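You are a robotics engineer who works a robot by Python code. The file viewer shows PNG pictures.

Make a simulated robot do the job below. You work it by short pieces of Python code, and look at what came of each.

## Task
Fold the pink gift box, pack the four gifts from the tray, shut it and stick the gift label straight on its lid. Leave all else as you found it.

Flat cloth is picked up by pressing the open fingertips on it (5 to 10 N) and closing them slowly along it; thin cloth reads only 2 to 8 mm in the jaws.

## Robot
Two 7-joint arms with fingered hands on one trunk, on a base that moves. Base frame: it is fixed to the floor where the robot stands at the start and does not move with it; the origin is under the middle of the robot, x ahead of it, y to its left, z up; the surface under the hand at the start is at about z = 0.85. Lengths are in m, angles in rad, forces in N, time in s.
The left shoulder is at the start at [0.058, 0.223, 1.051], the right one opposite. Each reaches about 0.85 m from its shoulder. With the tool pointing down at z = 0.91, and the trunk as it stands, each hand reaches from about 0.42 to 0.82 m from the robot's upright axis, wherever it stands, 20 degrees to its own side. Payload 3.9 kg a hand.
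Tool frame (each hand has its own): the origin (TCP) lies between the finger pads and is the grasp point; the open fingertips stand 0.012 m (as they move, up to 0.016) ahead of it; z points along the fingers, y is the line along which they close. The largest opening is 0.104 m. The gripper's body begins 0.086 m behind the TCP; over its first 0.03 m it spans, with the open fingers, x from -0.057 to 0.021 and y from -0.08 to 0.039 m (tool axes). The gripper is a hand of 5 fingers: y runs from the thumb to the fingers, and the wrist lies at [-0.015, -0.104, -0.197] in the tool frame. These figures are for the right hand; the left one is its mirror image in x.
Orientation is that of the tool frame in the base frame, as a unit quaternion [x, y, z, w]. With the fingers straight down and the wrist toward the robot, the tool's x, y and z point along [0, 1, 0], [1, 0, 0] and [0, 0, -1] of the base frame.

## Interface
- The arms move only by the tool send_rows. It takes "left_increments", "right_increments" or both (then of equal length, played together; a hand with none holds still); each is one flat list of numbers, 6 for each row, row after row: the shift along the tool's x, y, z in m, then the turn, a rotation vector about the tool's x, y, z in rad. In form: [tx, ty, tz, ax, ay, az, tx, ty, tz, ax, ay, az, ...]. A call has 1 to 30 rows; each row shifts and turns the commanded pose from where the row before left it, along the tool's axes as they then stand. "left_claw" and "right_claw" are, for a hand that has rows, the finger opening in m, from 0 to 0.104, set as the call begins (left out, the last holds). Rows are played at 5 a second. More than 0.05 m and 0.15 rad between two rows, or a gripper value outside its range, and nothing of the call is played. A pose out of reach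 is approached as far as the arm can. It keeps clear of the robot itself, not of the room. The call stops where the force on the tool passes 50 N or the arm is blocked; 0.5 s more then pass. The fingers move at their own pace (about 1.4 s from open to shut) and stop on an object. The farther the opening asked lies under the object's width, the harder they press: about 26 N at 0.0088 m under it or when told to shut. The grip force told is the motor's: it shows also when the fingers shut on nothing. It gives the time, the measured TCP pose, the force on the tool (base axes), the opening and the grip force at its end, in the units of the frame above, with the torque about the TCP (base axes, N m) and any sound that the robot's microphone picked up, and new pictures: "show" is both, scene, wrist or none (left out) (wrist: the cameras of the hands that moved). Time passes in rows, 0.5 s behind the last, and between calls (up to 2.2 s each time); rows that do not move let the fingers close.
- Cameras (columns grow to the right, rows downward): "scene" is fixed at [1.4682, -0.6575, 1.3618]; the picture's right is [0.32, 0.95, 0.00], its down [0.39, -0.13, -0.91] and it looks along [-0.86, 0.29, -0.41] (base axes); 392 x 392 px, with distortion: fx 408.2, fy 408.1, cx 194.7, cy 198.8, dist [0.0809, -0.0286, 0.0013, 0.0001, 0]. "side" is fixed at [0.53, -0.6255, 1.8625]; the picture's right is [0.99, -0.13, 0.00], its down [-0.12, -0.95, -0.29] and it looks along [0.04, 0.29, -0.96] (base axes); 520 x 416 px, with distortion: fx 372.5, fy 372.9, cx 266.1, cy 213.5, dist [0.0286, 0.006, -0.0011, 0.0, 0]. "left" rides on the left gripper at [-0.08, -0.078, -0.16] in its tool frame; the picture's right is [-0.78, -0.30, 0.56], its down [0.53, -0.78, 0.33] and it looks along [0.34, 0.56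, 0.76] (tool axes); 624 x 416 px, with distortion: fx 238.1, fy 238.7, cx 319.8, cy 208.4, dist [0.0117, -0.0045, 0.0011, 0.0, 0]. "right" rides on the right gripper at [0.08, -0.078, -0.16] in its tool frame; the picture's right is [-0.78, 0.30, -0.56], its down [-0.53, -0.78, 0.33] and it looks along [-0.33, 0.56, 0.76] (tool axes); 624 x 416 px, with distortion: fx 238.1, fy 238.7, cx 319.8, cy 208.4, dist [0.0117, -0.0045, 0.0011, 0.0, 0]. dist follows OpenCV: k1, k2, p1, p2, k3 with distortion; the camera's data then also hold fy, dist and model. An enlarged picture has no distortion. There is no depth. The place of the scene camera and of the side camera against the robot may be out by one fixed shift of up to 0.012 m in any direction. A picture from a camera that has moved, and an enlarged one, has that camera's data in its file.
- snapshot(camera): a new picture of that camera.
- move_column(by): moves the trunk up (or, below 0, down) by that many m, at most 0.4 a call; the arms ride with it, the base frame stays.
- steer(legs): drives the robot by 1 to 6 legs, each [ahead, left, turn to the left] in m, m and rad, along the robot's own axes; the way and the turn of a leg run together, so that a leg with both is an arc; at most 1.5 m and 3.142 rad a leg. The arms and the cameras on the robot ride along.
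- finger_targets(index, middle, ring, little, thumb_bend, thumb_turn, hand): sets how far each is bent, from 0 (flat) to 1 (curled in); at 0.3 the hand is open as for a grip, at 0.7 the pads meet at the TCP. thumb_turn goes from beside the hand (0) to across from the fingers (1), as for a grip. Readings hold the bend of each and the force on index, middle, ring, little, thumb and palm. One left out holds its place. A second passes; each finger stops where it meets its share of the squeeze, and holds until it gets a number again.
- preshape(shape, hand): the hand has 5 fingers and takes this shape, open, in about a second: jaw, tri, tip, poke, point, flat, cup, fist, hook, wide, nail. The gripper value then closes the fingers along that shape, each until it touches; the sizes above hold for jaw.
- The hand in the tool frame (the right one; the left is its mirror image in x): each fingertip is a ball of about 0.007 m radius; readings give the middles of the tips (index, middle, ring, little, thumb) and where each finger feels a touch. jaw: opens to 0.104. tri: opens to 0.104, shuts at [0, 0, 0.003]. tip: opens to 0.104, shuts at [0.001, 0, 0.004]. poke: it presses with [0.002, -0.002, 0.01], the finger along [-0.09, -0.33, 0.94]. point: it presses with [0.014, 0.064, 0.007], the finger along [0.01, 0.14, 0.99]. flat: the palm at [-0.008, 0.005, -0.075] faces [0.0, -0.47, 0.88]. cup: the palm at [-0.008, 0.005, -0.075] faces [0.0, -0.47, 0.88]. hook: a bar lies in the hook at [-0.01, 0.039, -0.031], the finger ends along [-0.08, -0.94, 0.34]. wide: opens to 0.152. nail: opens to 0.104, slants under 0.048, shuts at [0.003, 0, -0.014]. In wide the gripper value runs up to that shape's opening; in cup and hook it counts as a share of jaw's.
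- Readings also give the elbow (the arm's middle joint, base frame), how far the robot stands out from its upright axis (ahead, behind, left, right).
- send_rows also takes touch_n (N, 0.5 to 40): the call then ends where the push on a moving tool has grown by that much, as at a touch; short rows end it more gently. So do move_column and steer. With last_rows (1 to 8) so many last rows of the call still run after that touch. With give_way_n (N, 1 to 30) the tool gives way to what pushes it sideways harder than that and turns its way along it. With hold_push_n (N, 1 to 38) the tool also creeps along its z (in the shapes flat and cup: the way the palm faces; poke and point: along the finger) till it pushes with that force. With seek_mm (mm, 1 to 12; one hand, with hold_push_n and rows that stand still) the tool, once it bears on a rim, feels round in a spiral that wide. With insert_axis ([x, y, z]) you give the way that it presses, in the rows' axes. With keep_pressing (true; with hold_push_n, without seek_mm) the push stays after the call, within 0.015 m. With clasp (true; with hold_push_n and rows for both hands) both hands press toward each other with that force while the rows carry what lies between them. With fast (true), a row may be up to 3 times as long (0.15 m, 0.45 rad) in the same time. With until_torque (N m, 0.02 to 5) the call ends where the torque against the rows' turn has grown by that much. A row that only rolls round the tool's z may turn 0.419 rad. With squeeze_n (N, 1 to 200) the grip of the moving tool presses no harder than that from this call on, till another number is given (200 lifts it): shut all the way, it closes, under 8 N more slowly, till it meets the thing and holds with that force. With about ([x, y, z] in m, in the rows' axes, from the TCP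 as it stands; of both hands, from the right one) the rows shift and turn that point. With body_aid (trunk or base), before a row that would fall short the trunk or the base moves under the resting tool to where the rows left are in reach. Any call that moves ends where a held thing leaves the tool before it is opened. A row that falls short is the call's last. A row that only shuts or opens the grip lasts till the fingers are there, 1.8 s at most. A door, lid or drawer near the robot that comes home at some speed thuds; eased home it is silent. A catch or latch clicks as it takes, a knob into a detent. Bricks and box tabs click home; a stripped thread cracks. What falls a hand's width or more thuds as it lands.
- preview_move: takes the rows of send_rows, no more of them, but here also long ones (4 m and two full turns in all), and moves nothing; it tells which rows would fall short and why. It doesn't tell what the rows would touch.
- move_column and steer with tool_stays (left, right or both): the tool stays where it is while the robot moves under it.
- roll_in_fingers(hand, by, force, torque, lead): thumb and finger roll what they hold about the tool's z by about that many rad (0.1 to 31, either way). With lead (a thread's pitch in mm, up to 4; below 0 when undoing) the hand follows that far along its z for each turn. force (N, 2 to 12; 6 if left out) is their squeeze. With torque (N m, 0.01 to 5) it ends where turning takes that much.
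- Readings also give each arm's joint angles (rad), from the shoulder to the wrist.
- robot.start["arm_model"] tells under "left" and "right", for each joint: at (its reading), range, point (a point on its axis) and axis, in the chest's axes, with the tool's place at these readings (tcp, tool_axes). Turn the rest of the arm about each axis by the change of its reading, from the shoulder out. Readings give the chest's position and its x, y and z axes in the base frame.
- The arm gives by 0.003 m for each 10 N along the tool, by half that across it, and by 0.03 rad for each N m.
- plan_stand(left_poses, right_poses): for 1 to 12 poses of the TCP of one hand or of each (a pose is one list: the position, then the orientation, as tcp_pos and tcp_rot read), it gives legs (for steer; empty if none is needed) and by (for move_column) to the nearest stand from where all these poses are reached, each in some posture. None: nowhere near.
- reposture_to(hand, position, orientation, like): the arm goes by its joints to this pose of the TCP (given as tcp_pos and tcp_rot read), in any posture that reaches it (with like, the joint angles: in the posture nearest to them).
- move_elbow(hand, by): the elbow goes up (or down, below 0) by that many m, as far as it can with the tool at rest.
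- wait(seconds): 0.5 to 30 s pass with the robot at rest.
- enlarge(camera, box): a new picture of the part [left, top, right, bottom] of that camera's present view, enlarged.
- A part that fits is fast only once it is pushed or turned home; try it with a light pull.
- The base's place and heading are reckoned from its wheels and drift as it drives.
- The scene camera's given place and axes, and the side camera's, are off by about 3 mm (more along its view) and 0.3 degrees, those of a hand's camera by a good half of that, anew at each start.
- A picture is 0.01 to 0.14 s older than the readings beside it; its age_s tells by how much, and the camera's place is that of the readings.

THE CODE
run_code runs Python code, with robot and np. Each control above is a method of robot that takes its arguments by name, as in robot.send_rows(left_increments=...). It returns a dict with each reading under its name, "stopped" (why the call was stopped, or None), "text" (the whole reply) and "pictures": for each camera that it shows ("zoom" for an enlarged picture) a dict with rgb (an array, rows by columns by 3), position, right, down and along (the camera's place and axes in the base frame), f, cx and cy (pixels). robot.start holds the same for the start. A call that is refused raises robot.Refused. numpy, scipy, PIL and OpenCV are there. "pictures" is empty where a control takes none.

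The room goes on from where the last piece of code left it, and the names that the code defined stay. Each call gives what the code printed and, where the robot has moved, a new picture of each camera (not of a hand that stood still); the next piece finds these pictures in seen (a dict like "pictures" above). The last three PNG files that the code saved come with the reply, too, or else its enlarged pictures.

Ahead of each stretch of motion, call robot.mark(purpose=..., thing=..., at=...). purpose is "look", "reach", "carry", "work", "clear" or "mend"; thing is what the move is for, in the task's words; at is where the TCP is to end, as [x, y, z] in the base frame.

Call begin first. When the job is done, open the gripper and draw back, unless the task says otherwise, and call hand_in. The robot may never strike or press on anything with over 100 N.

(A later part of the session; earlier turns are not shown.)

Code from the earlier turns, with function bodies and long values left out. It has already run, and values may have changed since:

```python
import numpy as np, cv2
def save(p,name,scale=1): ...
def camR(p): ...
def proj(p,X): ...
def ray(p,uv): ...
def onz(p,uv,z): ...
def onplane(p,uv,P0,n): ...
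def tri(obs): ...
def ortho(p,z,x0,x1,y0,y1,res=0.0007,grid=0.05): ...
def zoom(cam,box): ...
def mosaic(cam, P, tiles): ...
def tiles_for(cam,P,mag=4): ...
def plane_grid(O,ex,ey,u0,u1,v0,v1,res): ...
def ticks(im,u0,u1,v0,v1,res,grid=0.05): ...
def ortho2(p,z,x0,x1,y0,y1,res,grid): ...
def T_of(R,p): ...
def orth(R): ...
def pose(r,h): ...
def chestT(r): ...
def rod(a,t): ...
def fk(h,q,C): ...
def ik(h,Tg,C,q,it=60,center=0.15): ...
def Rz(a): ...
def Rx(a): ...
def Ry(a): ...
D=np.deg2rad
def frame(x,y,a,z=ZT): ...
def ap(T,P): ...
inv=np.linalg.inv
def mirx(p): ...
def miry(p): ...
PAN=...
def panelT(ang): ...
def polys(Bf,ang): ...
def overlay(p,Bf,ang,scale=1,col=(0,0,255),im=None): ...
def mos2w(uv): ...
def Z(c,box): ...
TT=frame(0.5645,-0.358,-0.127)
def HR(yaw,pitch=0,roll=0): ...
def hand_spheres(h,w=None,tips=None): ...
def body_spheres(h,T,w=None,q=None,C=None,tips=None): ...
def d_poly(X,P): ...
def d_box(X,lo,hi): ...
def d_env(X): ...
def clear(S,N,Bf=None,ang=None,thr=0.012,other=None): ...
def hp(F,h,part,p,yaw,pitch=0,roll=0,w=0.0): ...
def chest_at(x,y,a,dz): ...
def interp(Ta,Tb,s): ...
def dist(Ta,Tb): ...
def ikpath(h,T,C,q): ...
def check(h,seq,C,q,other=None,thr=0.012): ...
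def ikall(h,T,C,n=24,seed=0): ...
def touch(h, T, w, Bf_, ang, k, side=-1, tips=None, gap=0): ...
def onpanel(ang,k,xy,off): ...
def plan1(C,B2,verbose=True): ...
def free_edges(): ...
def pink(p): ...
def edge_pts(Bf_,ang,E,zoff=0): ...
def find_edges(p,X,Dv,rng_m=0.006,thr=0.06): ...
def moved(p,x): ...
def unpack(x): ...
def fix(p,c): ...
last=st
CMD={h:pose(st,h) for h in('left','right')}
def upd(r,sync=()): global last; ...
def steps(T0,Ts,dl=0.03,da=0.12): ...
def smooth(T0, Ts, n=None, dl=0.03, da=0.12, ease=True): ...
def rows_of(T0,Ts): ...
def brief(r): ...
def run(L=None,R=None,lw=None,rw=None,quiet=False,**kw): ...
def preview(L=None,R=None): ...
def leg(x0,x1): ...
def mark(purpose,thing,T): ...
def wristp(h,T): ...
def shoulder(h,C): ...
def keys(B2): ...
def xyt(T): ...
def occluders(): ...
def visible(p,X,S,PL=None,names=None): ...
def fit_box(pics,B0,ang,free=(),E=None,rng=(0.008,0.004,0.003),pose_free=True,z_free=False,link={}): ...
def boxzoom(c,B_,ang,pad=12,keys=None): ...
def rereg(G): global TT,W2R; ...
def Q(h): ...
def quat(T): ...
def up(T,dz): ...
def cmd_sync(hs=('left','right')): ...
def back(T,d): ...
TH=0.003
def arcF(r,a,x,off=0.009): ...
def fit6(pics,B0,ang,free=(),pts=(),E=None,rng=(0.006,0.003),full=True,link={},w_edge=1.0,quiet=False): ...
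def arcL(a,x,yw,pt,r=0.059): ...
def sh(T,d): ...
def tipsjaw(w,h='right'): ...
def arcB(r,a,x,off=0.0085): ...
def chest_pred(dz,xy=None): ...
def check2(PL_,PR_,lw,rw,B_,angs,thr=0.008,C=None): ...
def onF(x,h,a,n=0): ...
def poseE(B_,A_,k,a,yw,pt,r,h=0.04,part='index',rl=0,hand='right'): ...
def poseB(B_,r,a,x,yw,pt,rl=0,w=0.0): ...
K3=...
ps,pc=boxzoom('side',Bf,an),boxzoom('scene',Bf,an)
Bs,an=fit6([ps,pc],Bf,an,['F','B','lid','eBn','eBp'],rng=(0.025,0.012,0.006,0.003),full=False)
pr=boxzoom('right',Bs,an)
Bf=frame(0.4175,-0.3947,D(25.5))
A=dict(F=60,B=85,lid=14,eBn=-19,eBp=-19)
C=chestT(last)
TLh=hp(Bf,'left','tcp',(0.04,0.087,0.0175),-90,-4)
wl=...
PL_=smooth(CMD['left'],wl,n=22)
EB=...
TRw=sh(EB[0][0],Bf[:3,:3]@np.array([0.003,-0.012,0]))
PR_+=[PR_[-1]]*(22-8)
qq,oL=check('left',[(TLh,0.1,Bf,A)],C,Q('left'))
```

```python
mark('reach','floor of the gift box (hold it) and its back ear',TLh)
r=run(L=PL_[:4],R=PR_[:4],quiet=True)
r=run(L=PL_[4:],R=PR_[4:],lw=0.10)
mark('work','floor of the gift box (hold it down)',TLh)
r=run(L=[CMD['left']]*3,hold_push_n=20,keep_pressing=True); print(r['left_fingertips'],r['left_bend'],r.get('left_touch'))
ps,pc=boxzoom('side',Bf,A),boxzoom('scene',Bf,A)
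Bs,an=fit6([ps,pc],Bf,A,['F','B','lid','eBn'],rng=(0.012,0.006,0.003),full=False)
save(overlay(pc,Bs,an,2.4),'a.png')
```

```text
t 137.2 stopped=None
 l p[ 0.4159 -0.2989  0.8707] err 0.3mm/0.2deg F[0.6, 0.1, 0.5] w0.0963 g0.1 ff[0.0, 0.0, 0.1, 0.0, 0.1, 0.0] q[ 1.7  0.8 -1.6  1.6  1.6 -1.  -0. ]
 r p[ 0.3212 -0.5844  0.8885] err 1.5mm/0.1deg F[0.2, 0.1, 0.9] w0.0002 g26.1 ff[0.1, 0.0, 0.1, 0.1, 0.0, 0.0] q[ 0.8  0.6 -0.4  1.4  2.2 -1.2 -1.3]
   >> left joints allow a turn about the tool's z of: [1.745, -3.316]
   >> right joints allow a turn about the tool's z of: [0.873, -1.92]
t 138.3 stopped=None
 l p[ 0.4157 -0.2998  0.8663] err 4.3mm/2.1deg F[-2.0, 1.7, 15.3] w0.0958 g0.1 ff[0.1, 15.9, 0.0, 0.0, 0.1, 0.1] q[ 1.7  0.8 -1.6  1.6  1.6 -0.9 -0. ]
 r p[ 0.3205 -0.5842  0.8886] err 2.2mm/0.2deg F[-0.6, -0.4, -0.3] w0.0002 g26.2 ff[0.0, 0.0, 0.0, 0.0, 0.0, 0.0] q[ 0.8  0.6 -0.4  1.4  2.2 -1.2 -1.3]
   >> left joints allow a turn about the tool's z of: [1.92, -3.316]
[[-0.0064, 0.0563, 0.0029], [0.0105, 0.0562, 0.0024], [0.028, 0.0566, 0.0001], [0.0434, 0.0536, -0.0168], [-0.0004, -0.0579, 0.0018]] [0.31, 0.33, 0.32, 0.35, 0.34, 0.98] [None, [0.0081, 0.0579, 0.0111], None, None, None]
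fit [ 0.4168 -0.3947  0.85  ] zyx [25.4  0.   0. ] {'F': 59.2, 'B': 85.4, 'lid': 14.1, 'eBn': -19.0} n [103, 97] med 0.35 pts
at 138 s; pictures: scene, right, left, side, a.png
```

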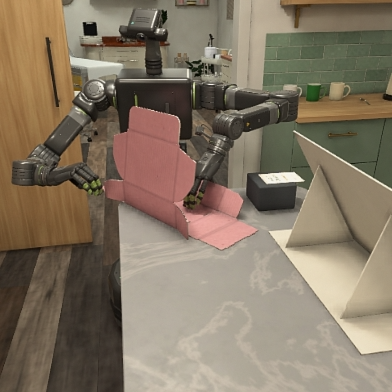

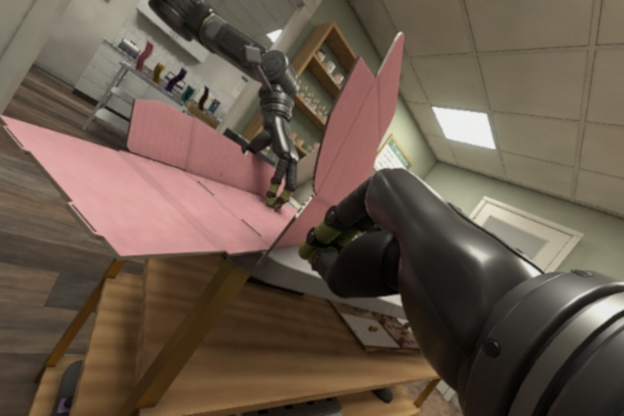

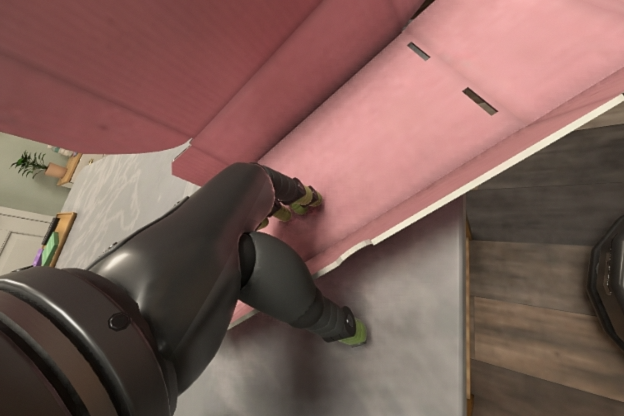

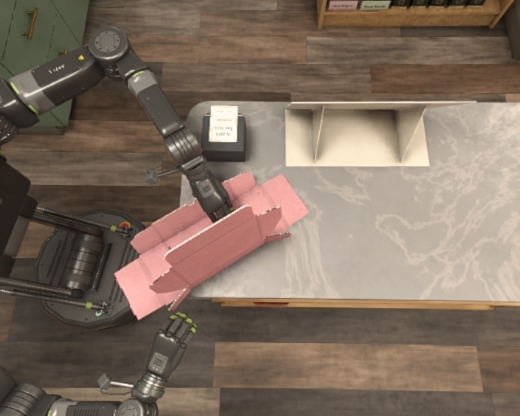

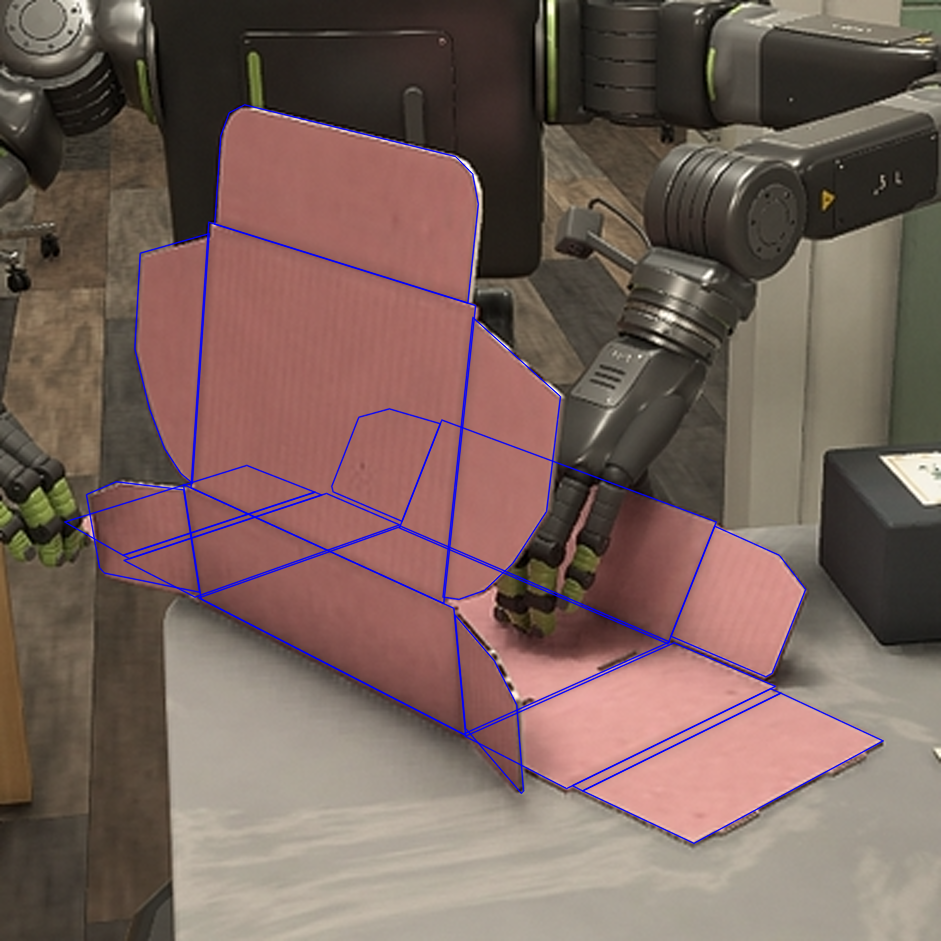

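```python
mark('work','front wall of the gift box (hold it upright)',pose(last,'left'))
r=robot.finger_targets(hand='left',thumb_bend=0.68); brief(r); upd(r); print(r['left_fingertips'],r['left_bend'])
if r['left_contact_force'][2]<13: r=run(L=[CMD['left']]*2,hold_push_n=20,keep_pressing=True)
EB=[poseE(Bf,dict(A,F=80,B=b),'eBn',*k,h=0.03) for b,k in[(85,(-19,35,50,0.060)),(88,(15,22,50,0.060)),(90,(50,5,48,0.058)),(88,(85,-13,45,0.056)),(84,(112,-30,42,0.054)),(80,(138,-46,38,0.052))]]
_=check('right',[(T,0,Bf,an) for T,an in EB],chestT(last),Q('right'),body_spheres('left',pose(last,'left'),0.1))
mark('work','near back ear of the gift box',EB[-1][0])
r=run(R=smooth(CMD['right'],[T for T,an in EB],n=18)+[EB[-1][0]]*2)
an=dict(A,F=80,B=80,eBn=138)
ps,pc,pl=boxzoom('side',Bf,an),boxzoom('scene',Bf,an),boxzoom('left',Bf,an,keys=['eBn','eFn','On','In'])
Bs,an=fit6([ps,pc],Bf,an,['F','B','lid'],rng=(0.02,0.012,0.006,0.003),full=False)
_,an=fit6([pl],Bs,an,['eBn'],rng=(0.02,0.012,0.006,0.003),full=False)
save(overlay(pc,Bs,an,2.4),'a.png'); save(overlay(pl,Bs,an,1.5),'b.png')
```

```text
t 139.7 stopped=None
 l p[ 0.4151 -0.3002  0.8654] err 1.2mm/0.3deg F[-2.6, 3.8, 15.8] w0.0377 g8.9 ff[0.3, 16.0, 0.0, 0.0, 1.4, 0.0] q[ 1.7  0.8 -1.6  1.7  1.6 -0.9 -0. ]
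 r p[ 0.3205 -0.5842  0.889 ] err 2.3mm/0.2deg F[0.1, 0.5, 0.3] w0.0002 g25.3 ff[0.0, 0.0, 0.0, 0.0, 0.1, 0.1] q[ 0.8  0.6 -0.4  1.4  2.2 -1.2 -1.3]
[[-0.0064, 0.0528, 0.0052], [0.0116, 0.0585, 0.0035], [0.028, 0.0566, 0.0001], [0.0434, 0.0536, -0.0168], [-0.0047, 0.0, -0.0001]] [0.33, 0.31, 0.32, 0.34, 0.76, 1.0]
r ok [ 0.8  0.6 -0.4  1.4  2.1 -1.2 -1.3] elz 0.86 ['index-eBn 0']
r ok [ 0.5  0.7 -0.3  1.8  1.9 -0.8 -1. ] elz 0.84 ['indexTip-eBn -0']
r ok [ 0.5  0.7 -0.5  2.1  1.1 -0.5 -0.2] elz 0.84 ['indexTip-eBn 0']
r ok [ 0.3  0.3 -0.4  2.2  0.3 -0.8  0.1] elz 0.77 ['indexTip-eBn 0']
r ok [ 0.4 -0.  -0.5  2.2 -0.3 -1.   0.3] elz 0.76 ['indexTip-eBn -0']
r ok [ 0.5 -0.2 -0.6  2.  -0.6 -1.2  0.5] elz 0.78 ['littleTip-B 9', 'indexTip-eBn 0']
t 140.5 stopped=stopped in row 2 (left hand): the held thing left the tool; the commanded pose is now the measured one
 l p[ 0.4181 -0.3013  0.8664] err 2.8mm/0.8deg F[-0.3, -0.1, 2.8] w0.0500 g1.4 ff[0.0, 2.4, 0.0, 0.0, 0.4, 0.1] q[ 1.7  0.8 -1.6  1.7  1.6 -0.9 -0. ]
 r p[ 0.323  -0.5831  0.8886] err 114.1mm/81.8deg F[-0.2, -0.3, -0.4] w0.0002 g25.9 ff[0.1, 0.0, 0.0, 0.1, 0.0, 0.0] q[ 0.8  0.6 -0.4  1.4  2.2 -1.2 -1.3]
   >> right joints allow a turn about the tool's z of: [0.873, -1.92]
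   >> stopped in row 2 (left hand): the held thing left the tool; the commanded pose is now the measured one
fit [ 0.4181 -0.3975  0.85  ] zyx [25.6  0.   0. ] {'F': 68.3, 'B': 84.5, 'lid': 13.5} n [92, 92] med 0.41 pts 
fit [ 0.5083 -0.3426  0.85  ] zyx [28.6  0.   0. ] {'eBn': 138.0} n [11] med 0.17 pts
at 140 s; pictures: scene, left, side, a.png, b.png
```

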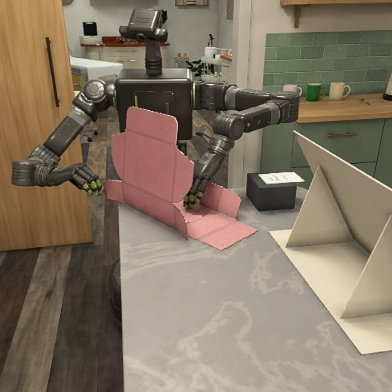

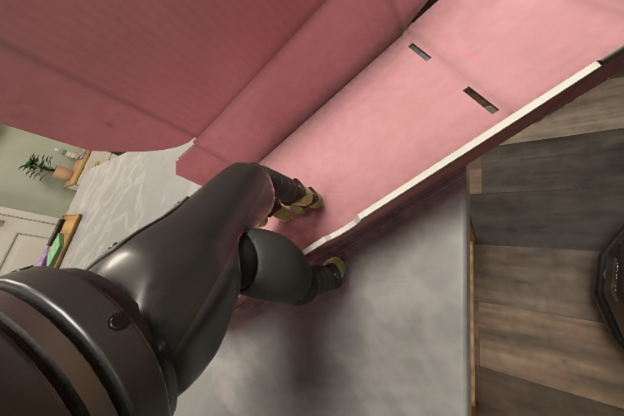

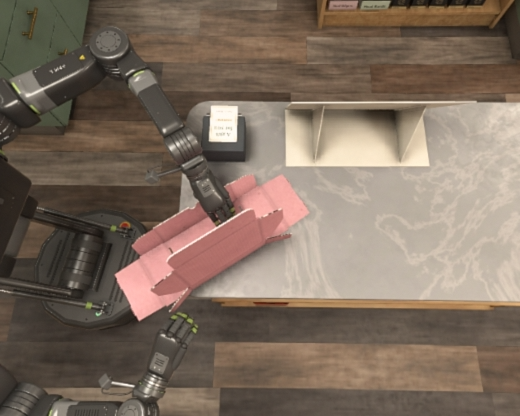

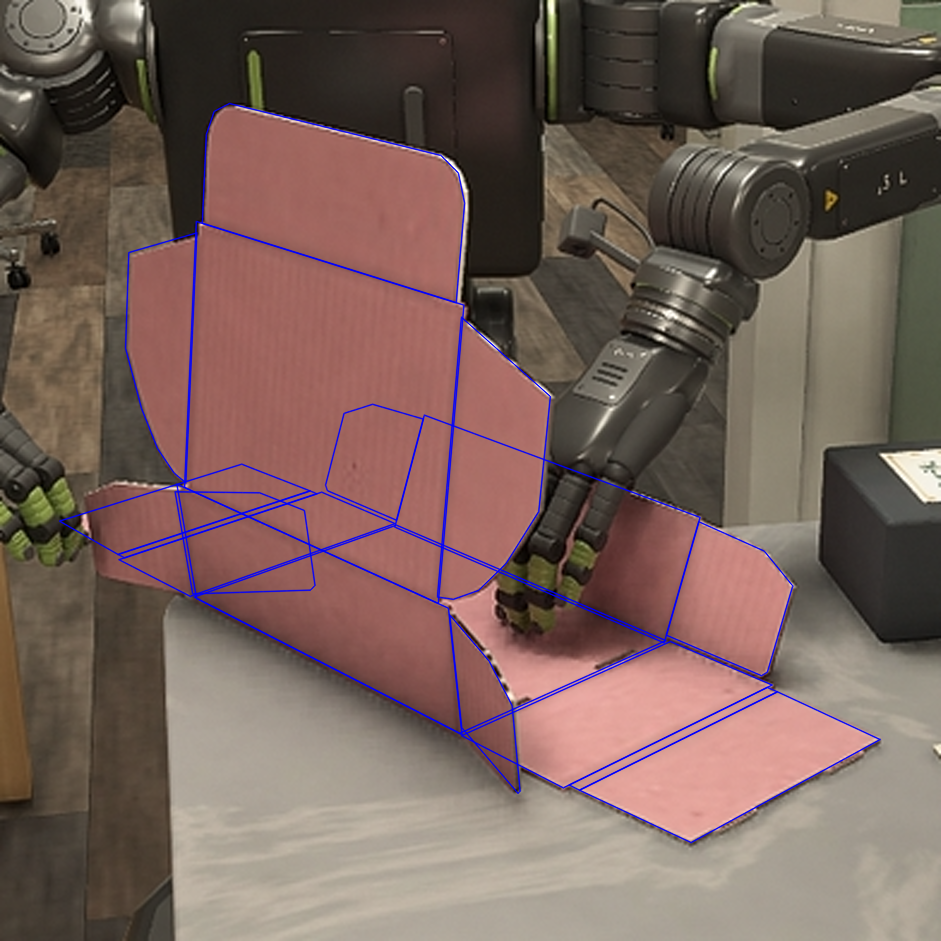

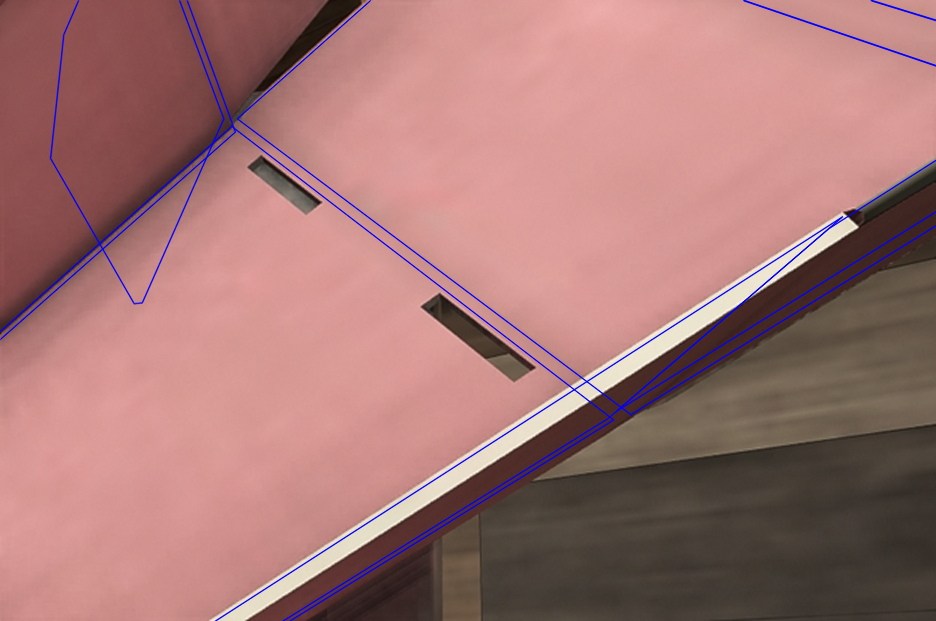

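```python
cmd_sync(); Bf=frame(0.4185,-0.398,D(25.6)); A=dict(F=68,B=85,lid=14,eBn=-19,eBp=-19)
r=run(L=[CMD['left']]*3,hold_push_n=22,keep_pressing=True); print(r['left_fingertips'])
EB=[poseE(Bf,dict(A,B=b),'eBn',*k,h=0.03) for b,k in[(85,(-19,35,50,0.060)),(88,(15,22,50,0.060)),(90,(50,5,48,0.058)),(88,(85,-13,45,0.056)),(84,(112,-30,42,0.054)),(80,(138,-46,38,0.052))]]
mark('work','near back ear of the gift box',EB[-1][0])
r=run(R=smooth(CMD['right'],[T for T,an in EB],n=18)+[EB[-1][0]]*2)
an=dict(A,B=80,eBn=138)
ps,pc,pl=boxzoom('side',Bf,an),boxzoom('scene',Bf,an),boxzoom('left',Bf,an,keys=['eBn','eFn','On','In'])
Bs,an=fit6([ps,pc],Bf,an,['F','B','lid'],rng=(0.02,0.012,0.006,0.003),full=False)
save(overlay(pc,Bs,an,2.4),'a.png'); save(overlay(pl,Bs,an,1.5),'b.png')
```

```text
left cmd-meas [-0.6  1.  -1.1]
right cmd-meas [-1.4 -1.  -0.5]
t 141.2 stopped=stopped in row 2 (left hand): the held thing left the tool; the commanded pose is now the measured one
 l p[ 0.4177 -0.3014  0.8664] err 1.6mm/0.1deg F[0.2, 1.1, 1.2] w0.0472 g0.8 ff[0.0, 1.4, 0.0, 0.0, 0.0, 0.0] q[ 1.7  0.8 -1.6  1.7  1.6 -0.9  0. ]
 r p[ 0.3235 -0.583   0.8893] err 2.5mm/0.0deg F[-0.9, 0.4, 0.1] w0.0002 g25.9 ff[0.0, 0.0, 0.1, 0.1, 0.0, 0.0] q[ 0.8  0.6 -0.4  1.4  2.2 -1.2 -1.3]
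   >> left joints allow a turn about the tool's z of: [1.92, -3.316]
   >> stopped in row 2 (left hand): the held thing left the tool; the commanded pose is now the measured one
[[-0.0064, 0.0528, 0.0052], [0.0106, 0.0583, 0.0048], [0.028, 0.0566, 0.0001], [0.043, 0.054, -0.0161], [-0.0023, -0.0094, 0.0019]]
t 146.6 stopped=None
 l p[ 0.4183 -0.2998  0.8662] err 1.7mm/0.1deg F[0.1, -0.1, 0.5] w0.0495 g0.1 ff[0.0, 0.6, 0.0, 0.0, 0.0, 0.0] q[ 1.7  0.8 -1.6  1.7  1.6 -0.9  0. ]
 r p[ 0.3532 -0.4775  0.89  ] err 1.7mm/0.2deg F[-0.9, -0.1, -0.1] w0.0002 g25.7 ff[0.2, 0.0, 0.0, 0.0, 0.0, 0.0] q[ 0.6  0.  -0.7  2.  -0.5 -1.4  0.7]
   >> right joints allow a turn about the tool's z of: [0.524, -4.887]
fit [ 0.4619 -0.3796  0.85  ] zyx [25.8  0.   0. ] {'F': 68.4, 'B': 81.1, 'lid': 12.2} n [91, 99] med 0.43 pts
at 147 s; pictures: scene, right, side, a.png, b.png
```

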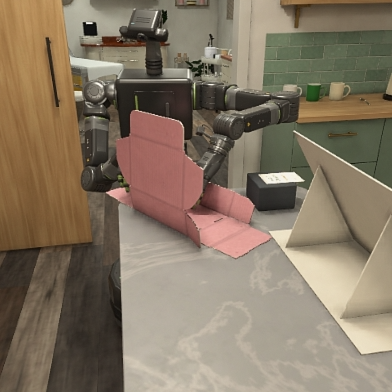

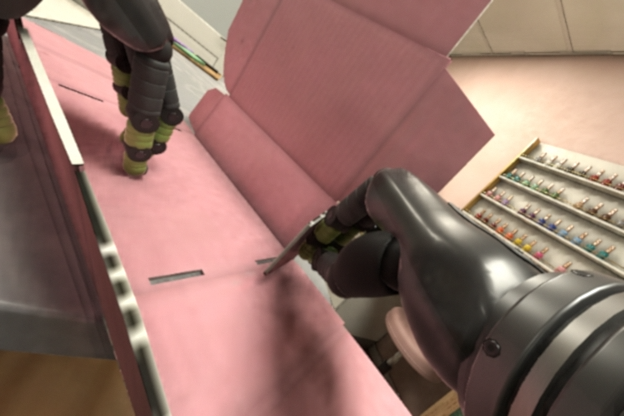

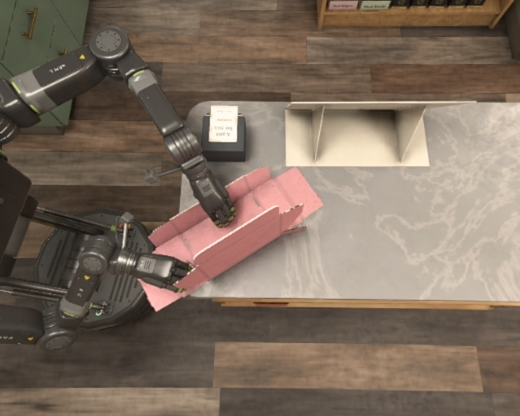

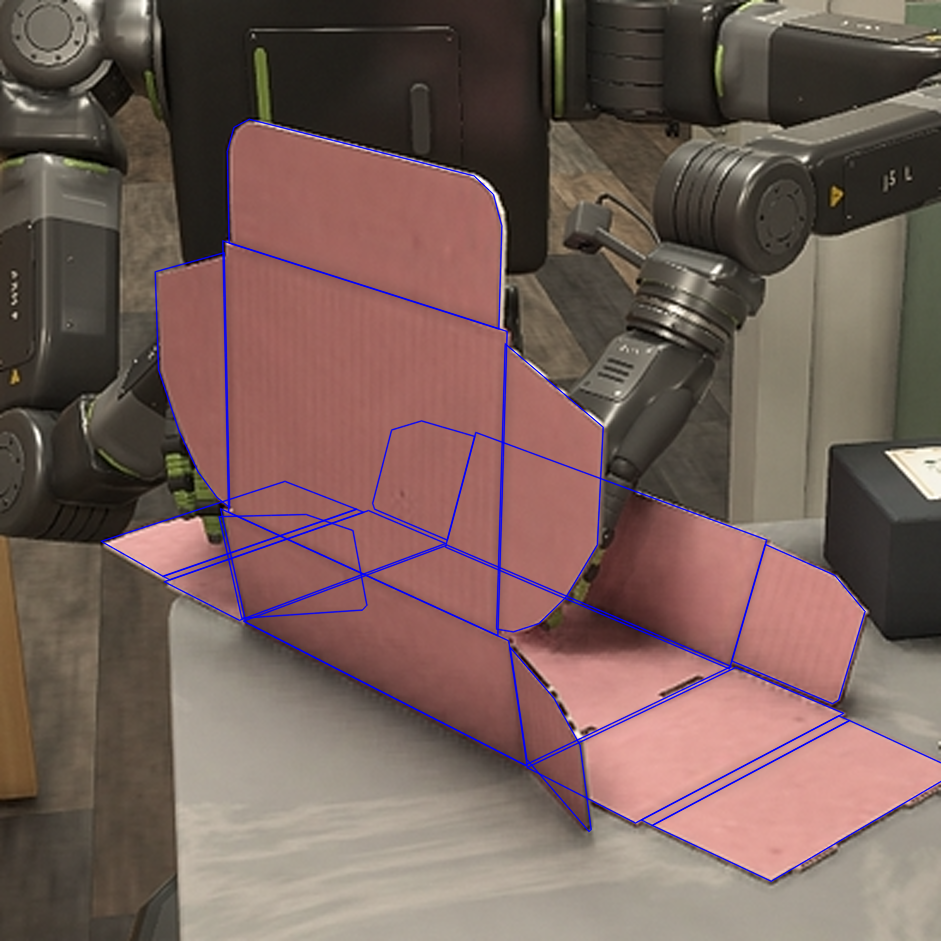

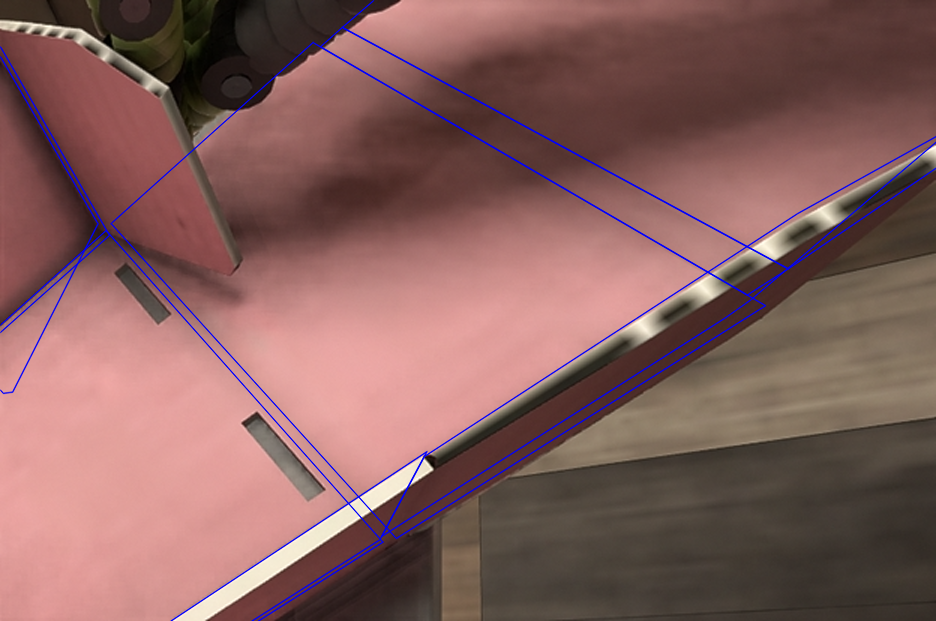

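```python
class Halt(Exception): pass
def must(r):
    if r['stopped']: raise Halt(r['stopped'])
    return r
pl=boxzoom('left',Bs,dict(an,eBn=72),keys=['eBn','eFn','On','In','floor']); pr=boxzoom('right',Bs,an)
Bf,A=fit6([ps,pc,pl,pr],Bs,dict(an,eBn=72),['F','B','lid','eBn'],rng=(0.012,0.006,0.003),full=False); Bf=sh(Bf,[0.0,-0.0005,0]); print(xyt(inv(TT)@Bf))
cmd_sync(); C=chestT(last); print(ap(inv(Bf),ap(pose(last,'left'),last['left_fingertips'])).round(3))
WL=0.09
TLh=hp(Bf,'left','middle',(0.052,0.033,0.0105),-90,-4,w=WL); TLh2=hp(Bf,'left','middle',(0.052,0.033,0.0105),-90,-15,w=WL)
q,oL=check('left',[(TLh,WL,Bf,A),(TLh2,WL,Bf,dict(A,F=76))],C,Q('left'))
preview(L=[TLh,TLh2])
```

```text
fit [ 0.4622 -0.3798  0.85  ] zyx [25.8  0.   0. ] {'F': 67.2, 'B': 81.6, 'lid': 11.6, 'eBn': 77.0} n [90, 96, 26, 48] med 0.65 pts 
[-0.09875825 -0.03488339  0.57980912]
left cmd-meas [-0.5 -0.9  0.4]
right cmd-meas [ 1.1  1.  -0.3]
[[-0.011  0.039  0.01 ]
 [ 0.006  0.033  0.01 ]
 [ 0.023  0.035  0.015]
 [ 0.038  0.037  0.032]
 [-0.006  0.102  0.012]]
l ok [ 1.7  0.8 -1.5  1.4  1.6 -1.  -0.2] elz 1.07 ['middleTip-table 3', 'middleTip-floor 0', 'thumb-F -1']
l ok [ 1.7  0.6 -1.6  1.3  1.7 -1.2 -0.2] elz 1.08 ['middleTip-table 3', 'middleTip-floor 0', 'thumb-F 3']
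every row is in reach
at 147 s; pictures: scene, side, 312_zoom.png, 314_zoom.png
```

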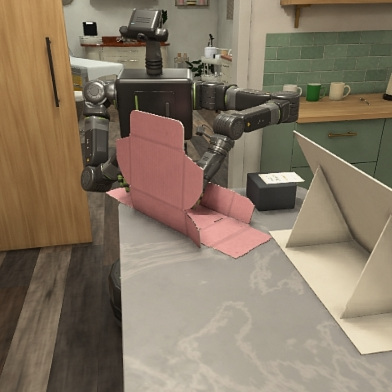

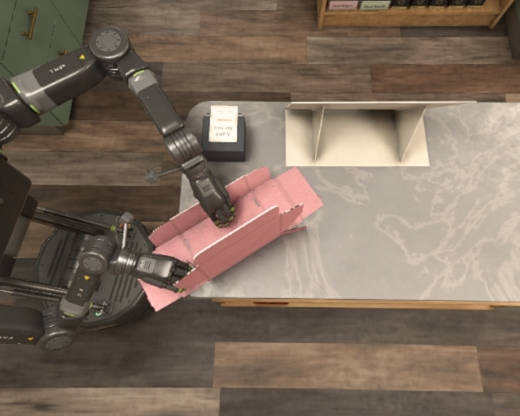

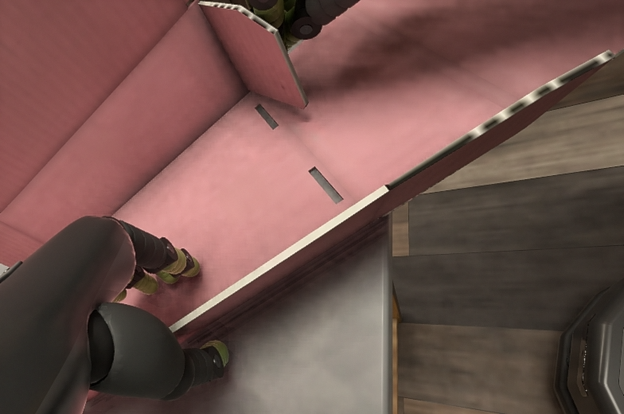

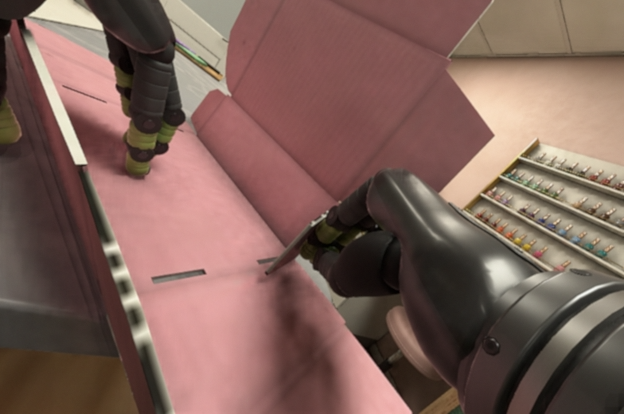

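```python
T0=CMD['left']; TLp=sh(TLh,Bf[:3,:3]@np.array([0,0.002,0]))
mark('mend','floor of the gift box (hold it anew)',TLh2)
r=must(run(L=smooth(T0,[up(T0,0.006),up(TLp,0.006),up(TLp,0.002)],n=6),lw=WL,quiet=True))
G2=inv(TLh)@TLh2; T1=CMD['left']
r=must(run(L=[T1]*3+steps(T1,[T1@G2],da=0.05),hold_push_n=22,keep_pressing=True)); print(ap(inv(Bf),ap(pose(last,'left'),last['left_fingertips'])).round(3))
if r['left_contact_force'][2]<14: raise Halt('no hold')
ps,pc=boxzoom('side',Bf,A),boxzoom('scene',Bf,A)
Bf,A=fit6([ps,pc],Bf,A,['F','B','lid'],rng=(0.012,0.006,0.003),full=False); Bf=sh(Bf,[0.0,-0.001,0])
EB=[poseE(Bf,dict(A,B=b),'eBn',*k,h=0.03) for b,k in[(82,(90,-38,40,0.054)),(81,(114,-42,40,0.053)),(78,(138,-48,38,0.052))]]
_=check('right',[(T,0,Bf,an) for T,an in EB],chestT(last),Q('right'),body_spheres('left',pose(last,'left'),WL))
print([ap(inv(Bf),T[:3,3]).round(3).tolist() for T in[CMD['right']]+[e[0] for e in EB]])
```

```text
t 150.2 stopped=None
 l p[ 0.4634 -0.2888  0.8735] err 7.0mm/3.4deg F[-0.3, 0.5, 26.4] w0.0897 g0.0 ff[0.1, 26.4, 0.0, 0.0, 0.0, 0.0] q[ 1.7  0.7 -1.6  1.3  1.7 -1.1 -0.2]
 r p[ 0.3508 -0.4776  0.8907] err 3.8mm/0.2deg F[-0.2, -0.8, 0.0] w0.0002 g25.7 ff[0.5, 0.1, 0.0, 0.0, 0.0, 0.0] q[ 0.6  0.  -0.7  2.  -0.6 -1.4  0.7]
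   >> left joints allow a turn about the tool's z of: [1.047, -2.618]
[[0.035 0.031 0.009]
 [0.052 0.034 0.009]
 [0.069 0.03  0.012]
 [0.083 0.03  0.028]
 [0.041 0.135 0.031]]
fit [ 0.4735 -0.3734  0.85  ] zyx [23.6  0.   0. ] {'F': 68.3, 'B': 80.1, 'lid': 12.7} n [89, 96] med 0.36 pts 
r ok [ 0.6  0.1 -0.8  2.  -0.5 -1.3  0.7] elz 0.79 ['indexTip-eBn 0']
r ok [ 0.7 -0.  -0.8  1.9 -0.6 -1.3  0.8] elz 0.80 ['indexTip-eBn 0']
r ok [ 0.7 -0.1 -0.8  1.7 -0.6 -1.4  0.8] elz 0.82 ['littleTip-B 12', 'indexTip-eBn 0']
[[-0.15, -0.046, 0.04], [-0.133, -0.03, 0.039], [-0.111, -0.032, 0.04], [-0.092, -0.044, 0.04]]
at 150 s; pictures: scene, left, side, 321_zoom.png, 323_zoom.png
```

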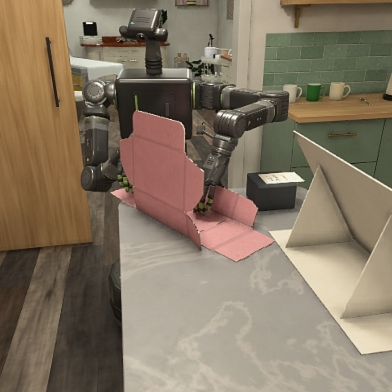

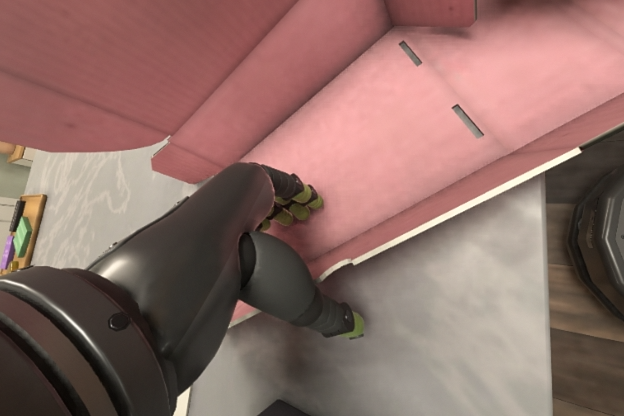

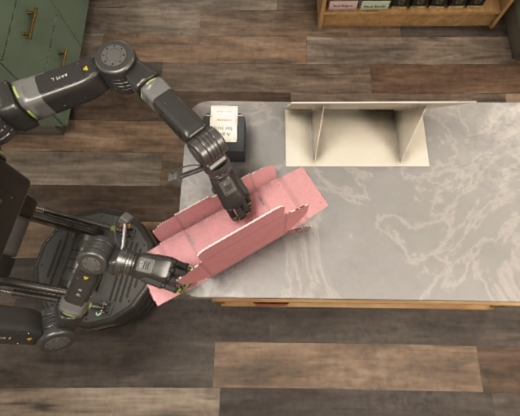

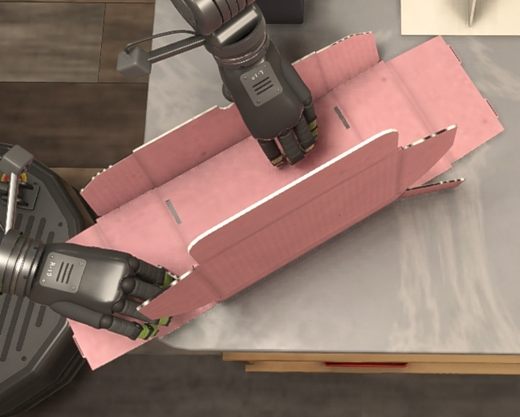

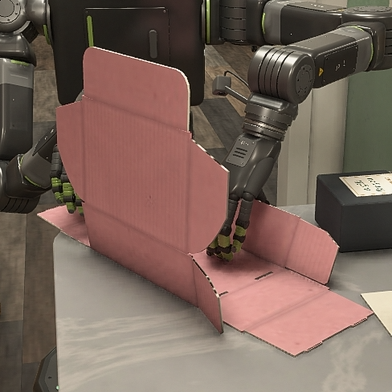

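```python
A['eBn']=75; A1=dict(A,B=78)
def EFpath(B_,A_):
    return [poseE(B_,dict(A_,F=f),'eFn',*k,h=0.035,part='ring') for f,k in[(68,(0,-12,38,0.056)),(74,(28,-5,40,0.056)),(74,(58,5,42,0.056)),(70,(88,17,42,0.055)),(66,(114,30,38,0.053)),(64,(140,44,34,0.050))]]
EF=EFpath(Bf,A1)
tr=[hp(Bf,'right','tcp',(-0.125,-0.028,0.043),-38,40),hp(Bf,'right','tcp',(-0.175,0.0,0.055),-25,38),hp(Bf,'right','tcp',(-0.212,0.08,0.055),-14,36),hp(Bf,'right','tcp',(-0.205,0.145,0.045),-12,36),sh(EF[0][0],Bf[:3,:3]@np.array([0,0.008,0]))]
PT=smooth(EB[-1][0],tr); print(len(PT))
oL=body_spheres('left',pose(last,'left'),WL,Q('left'),chestT(last))
qq,_=check('right',[(T,0,Bf,A1) for T in PT[3:]],chestT(last),Q('right'),oL)
qq,_=check('right',[(T,0,Bf,an) for T,an in EF],chestT(last),qq,oL)
print([ap(inv(Bf),T[:3,3]).round(3).tolist() for T,an in EF])
preview(R=[e[0] for e in EB]+tr+[e[0] for e in EF])
```

```text
13
r ok [ 0.6  0.2 -0.7  2.2 -0.3 -1.3  0.6] elz 0.79 []
r ok [ 0.6  0.2 -0.7  2.3 -0.2 -1.3  0.6] elz 0.79 []
r ok [ 0.6  0.2 -0.8  2.3 -0.1 -1.3  0.6] elz 0.79 []
r ok [ 0.6  0.2 -0.8  2.4 -0.1 -1.4  0.6] elz 0.79 []
r ok [ 0.6  0.2 -0.8  2.4 -0.1 -1.4  0.5] elz 0.79 ['indexTip-eFn 12']
r ok [ 0.6  0.2 -0.9  2.4 -0.2 -1.4  0.6] elz 0.78 []
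r ok [ 0.5  0.1 -1.   2.4 -0.3 -1.4  0.6] elz 0.78 []
r ok [ 0.5  0.1 -1.   2.4 -0.3 -1.4  0.6] elz 0.78 []
r ok [ 0.5  0.1 -1.1  2.3 -0.4 -1.3  0.6] elz 0.78 ['little-eFn 12']
r ok [ 0.5  0.1 -1.1  2.2 -0.4 -1.3  0.6] elz 0.78 ['little-eFn 8']
r ok [ 0.5  0.1 -1.   2.2 -0.4 -1.2  0.7] elz 0.78 ['little-eFn 0']
r ok [ 0.6  0.3 -0.9  2.3 -0.1 -1.1  0.6] elz 0.80 ['little-eFn 0']
r ok [ 0.7  0.5 -0.9  2.2  0.3 -0.8  0.5] elz 0.84 ['littleTip-eFn 0']
r ok [ 1.   0.6 -1.   2.   0.7 -0.5  0.3] elz 0.90 ['ring-eFn 0']
r ok [ 1.4  0.6 -1.4  1.8  1.6 -0.3 -0.3] elz 0.99 ['ringTip-eFn 0']
r ok [ 1.3  0.4 -1.2  1.5  2.  -0.7 -0.8] elz 0.96 ['indexTip-F 9', 'indexTip-eFn 0', 'wrist-fn 12']
[[-0.169, 0.149, 0.019], [-0.176, 0.108, 0.035], [-0.162, 0.076, 0.044], [-0.137, 0.064, 0.051], [-0.119, 0.067, 0.052], [-0.108, 0.072, 0.05]]
every row is in reach
at 150 s; pictures: scene, side
```

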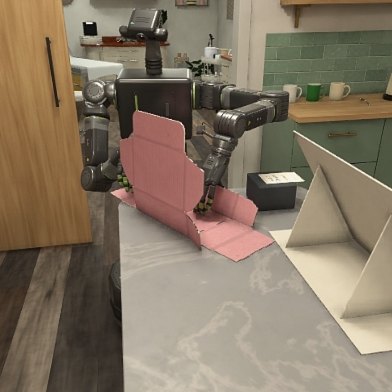

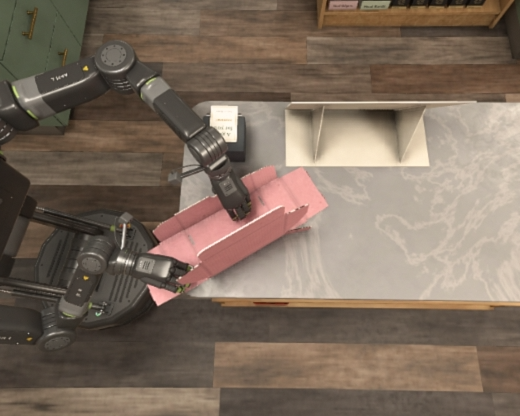

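```python
def contact_of(h,T,w,B_,an,k,tips=None):
    S,N=hand_spheres(h,w,tips); Tk=B_@panelT(an)[k]; P=ap(Tk,np.c_[np.array(PAN[k][3]),np.full(len(PAN[k][3]),-TH/2)]); X=ap(T,S[:,:3]); d=d_poly(X,P)-S[:,3]; i=d.argmin()
    return N[i],ap(inv(Tk),X[i])[:2].round(3).tolist()
def EFpath(B_,A_):
    return [poseE(B_,dict(A_,F=f),'eFn',*k,h=0.035,part=pp) for f,pp,k in[(68,'ring',(0,-16,42,0.054)),(74,'ring',(28,-12,42,0.054)),(74,'ring',(58,-2,42,0.058)),(70,'middle',(88,10,42,0.052)),(66,'middle',(114,22,38,0.060)),(64,'index',(140,32,34,0.050))]]
EF=EFpath(Bf,A1); print([contact_of('right',T,0,Bf,an,'eFn') for T,an in EF])
tr[-1]=sh(EF[0][0],Bf[:3,:3]@np.array([0,0.008,0.003]))
mark('work','near back ear of the gift box',EB[-1][0])
r=must(run(R=smooth(CMD['right'],[T for T,an in EB],n=7)+[EB[-1][0]]*2))
pl=boxzoom('left',Bf,dict(A1,eBn=138),keys=['eBn','floor']); _,an=fit6([pl],Bf,dict(A1,eBn=138),['eBn','B'],rng=(0.012,0.006,0.003),full=None); save(overlay(pl,Bf,an,1.3),'a.png')
mark('reach','near front ear of the gift box',tr[-1])
r=must(run(R=smooth(CMD['right'],tr,n=14)))
an=dict(A1,eBn=72)
ps,pc,pl=boxzoom('side',Bf,an),boxzoom('scene',Bf,an),boxzoom('left',Bf,an,keys=['eBn','eFn','On','floor'])
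Bs,an=fit6([ps,pc],Bf,an,['F','B','lid','eBn'],rng=(0.02,0.012,0.006,0.003),full=False)
save(overlay(ps,Bs,an,1.8),'b.png'); save(overlay(pl,Bs,an,1.3),'c.png')
```

```text
[('little', [-0.187, 0.138]), ('little', [-0.189, 0.13]), ('ring', [-0.181, 0.138]), ('ringTip', [-0.185, 0.11]), ('indexTip', [-0.16, 0.12]), ('indexTip', [-0.166, 0.112])]
t 153.0 stopped=None
 l p[ 0.4632 -0.2866  0.8754] err 2.9mm/0.4deg F[-2.3, 3.5, 25.0] w0.0906 g0.0 ff[0.0, 25.0, 0.0, 0.0, 0.0, 0.1] q[ 1.7  0.7 -1.6  1.3  1.7 -1.1 -0.2]
 r p[ 0.4061 -0.4526  0.8909] err 1.5mm/0.2deg F[-1.6, 0.8, 0.4] w0.0002 g26.2 ff[0.1, 1.1, 0.0, 0.0, 0.1, 0.1] q[ 0.8 -0.  -0.9  1.7 -0.6 -1.4  0.9]
   >> right joints allow a turn about the tool's z of: [0.698, -4.363]
fit [ 0.4735 -0.3744  0.85  ] zyx [23.6  0.   0. ] {'eBn': 142.6, 'B': 79.6} n [25] med 0.76 pts 
t 156.2 stopped=None
 l p[ 0.4616 -0.2854  0.8758] err 4.5mm/0.5deg F[-4.1, 5.3, 24.6] w0.0906 g0.1 ff[0.0, 24.8, 0.0, 0.1, 0.0, 0.1] q[ 1.7  0.7 -1.6  1.3  1.7 -1.1 -0.2]
 r p[ 0.2597 -0.2989  0.8729] err 0.9mm/0.3deg F[1.0, -0.9, 1.3] w0.0002 g25.8 ff[0.0, 0.1, 0.1, 0.0, 0.0, 0.1] q[ 0.6  0.1 -1.2  2.2 -0.5 -1.3  0.8]
   >> right joints allow a turn about the tool's z of: [0.524, -4.014]
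fit [ 0.4735 -0.3735  0.85  ] zyx [23.6  0.   0. ] {'F': 68.2, 'B': 75.1, 'lid': 12.5, 'eBn': 73.7} n [104, 98] med 0.38 pts
at 156 s; pictures: scene, right, side, a.png, b.png, c.png
```

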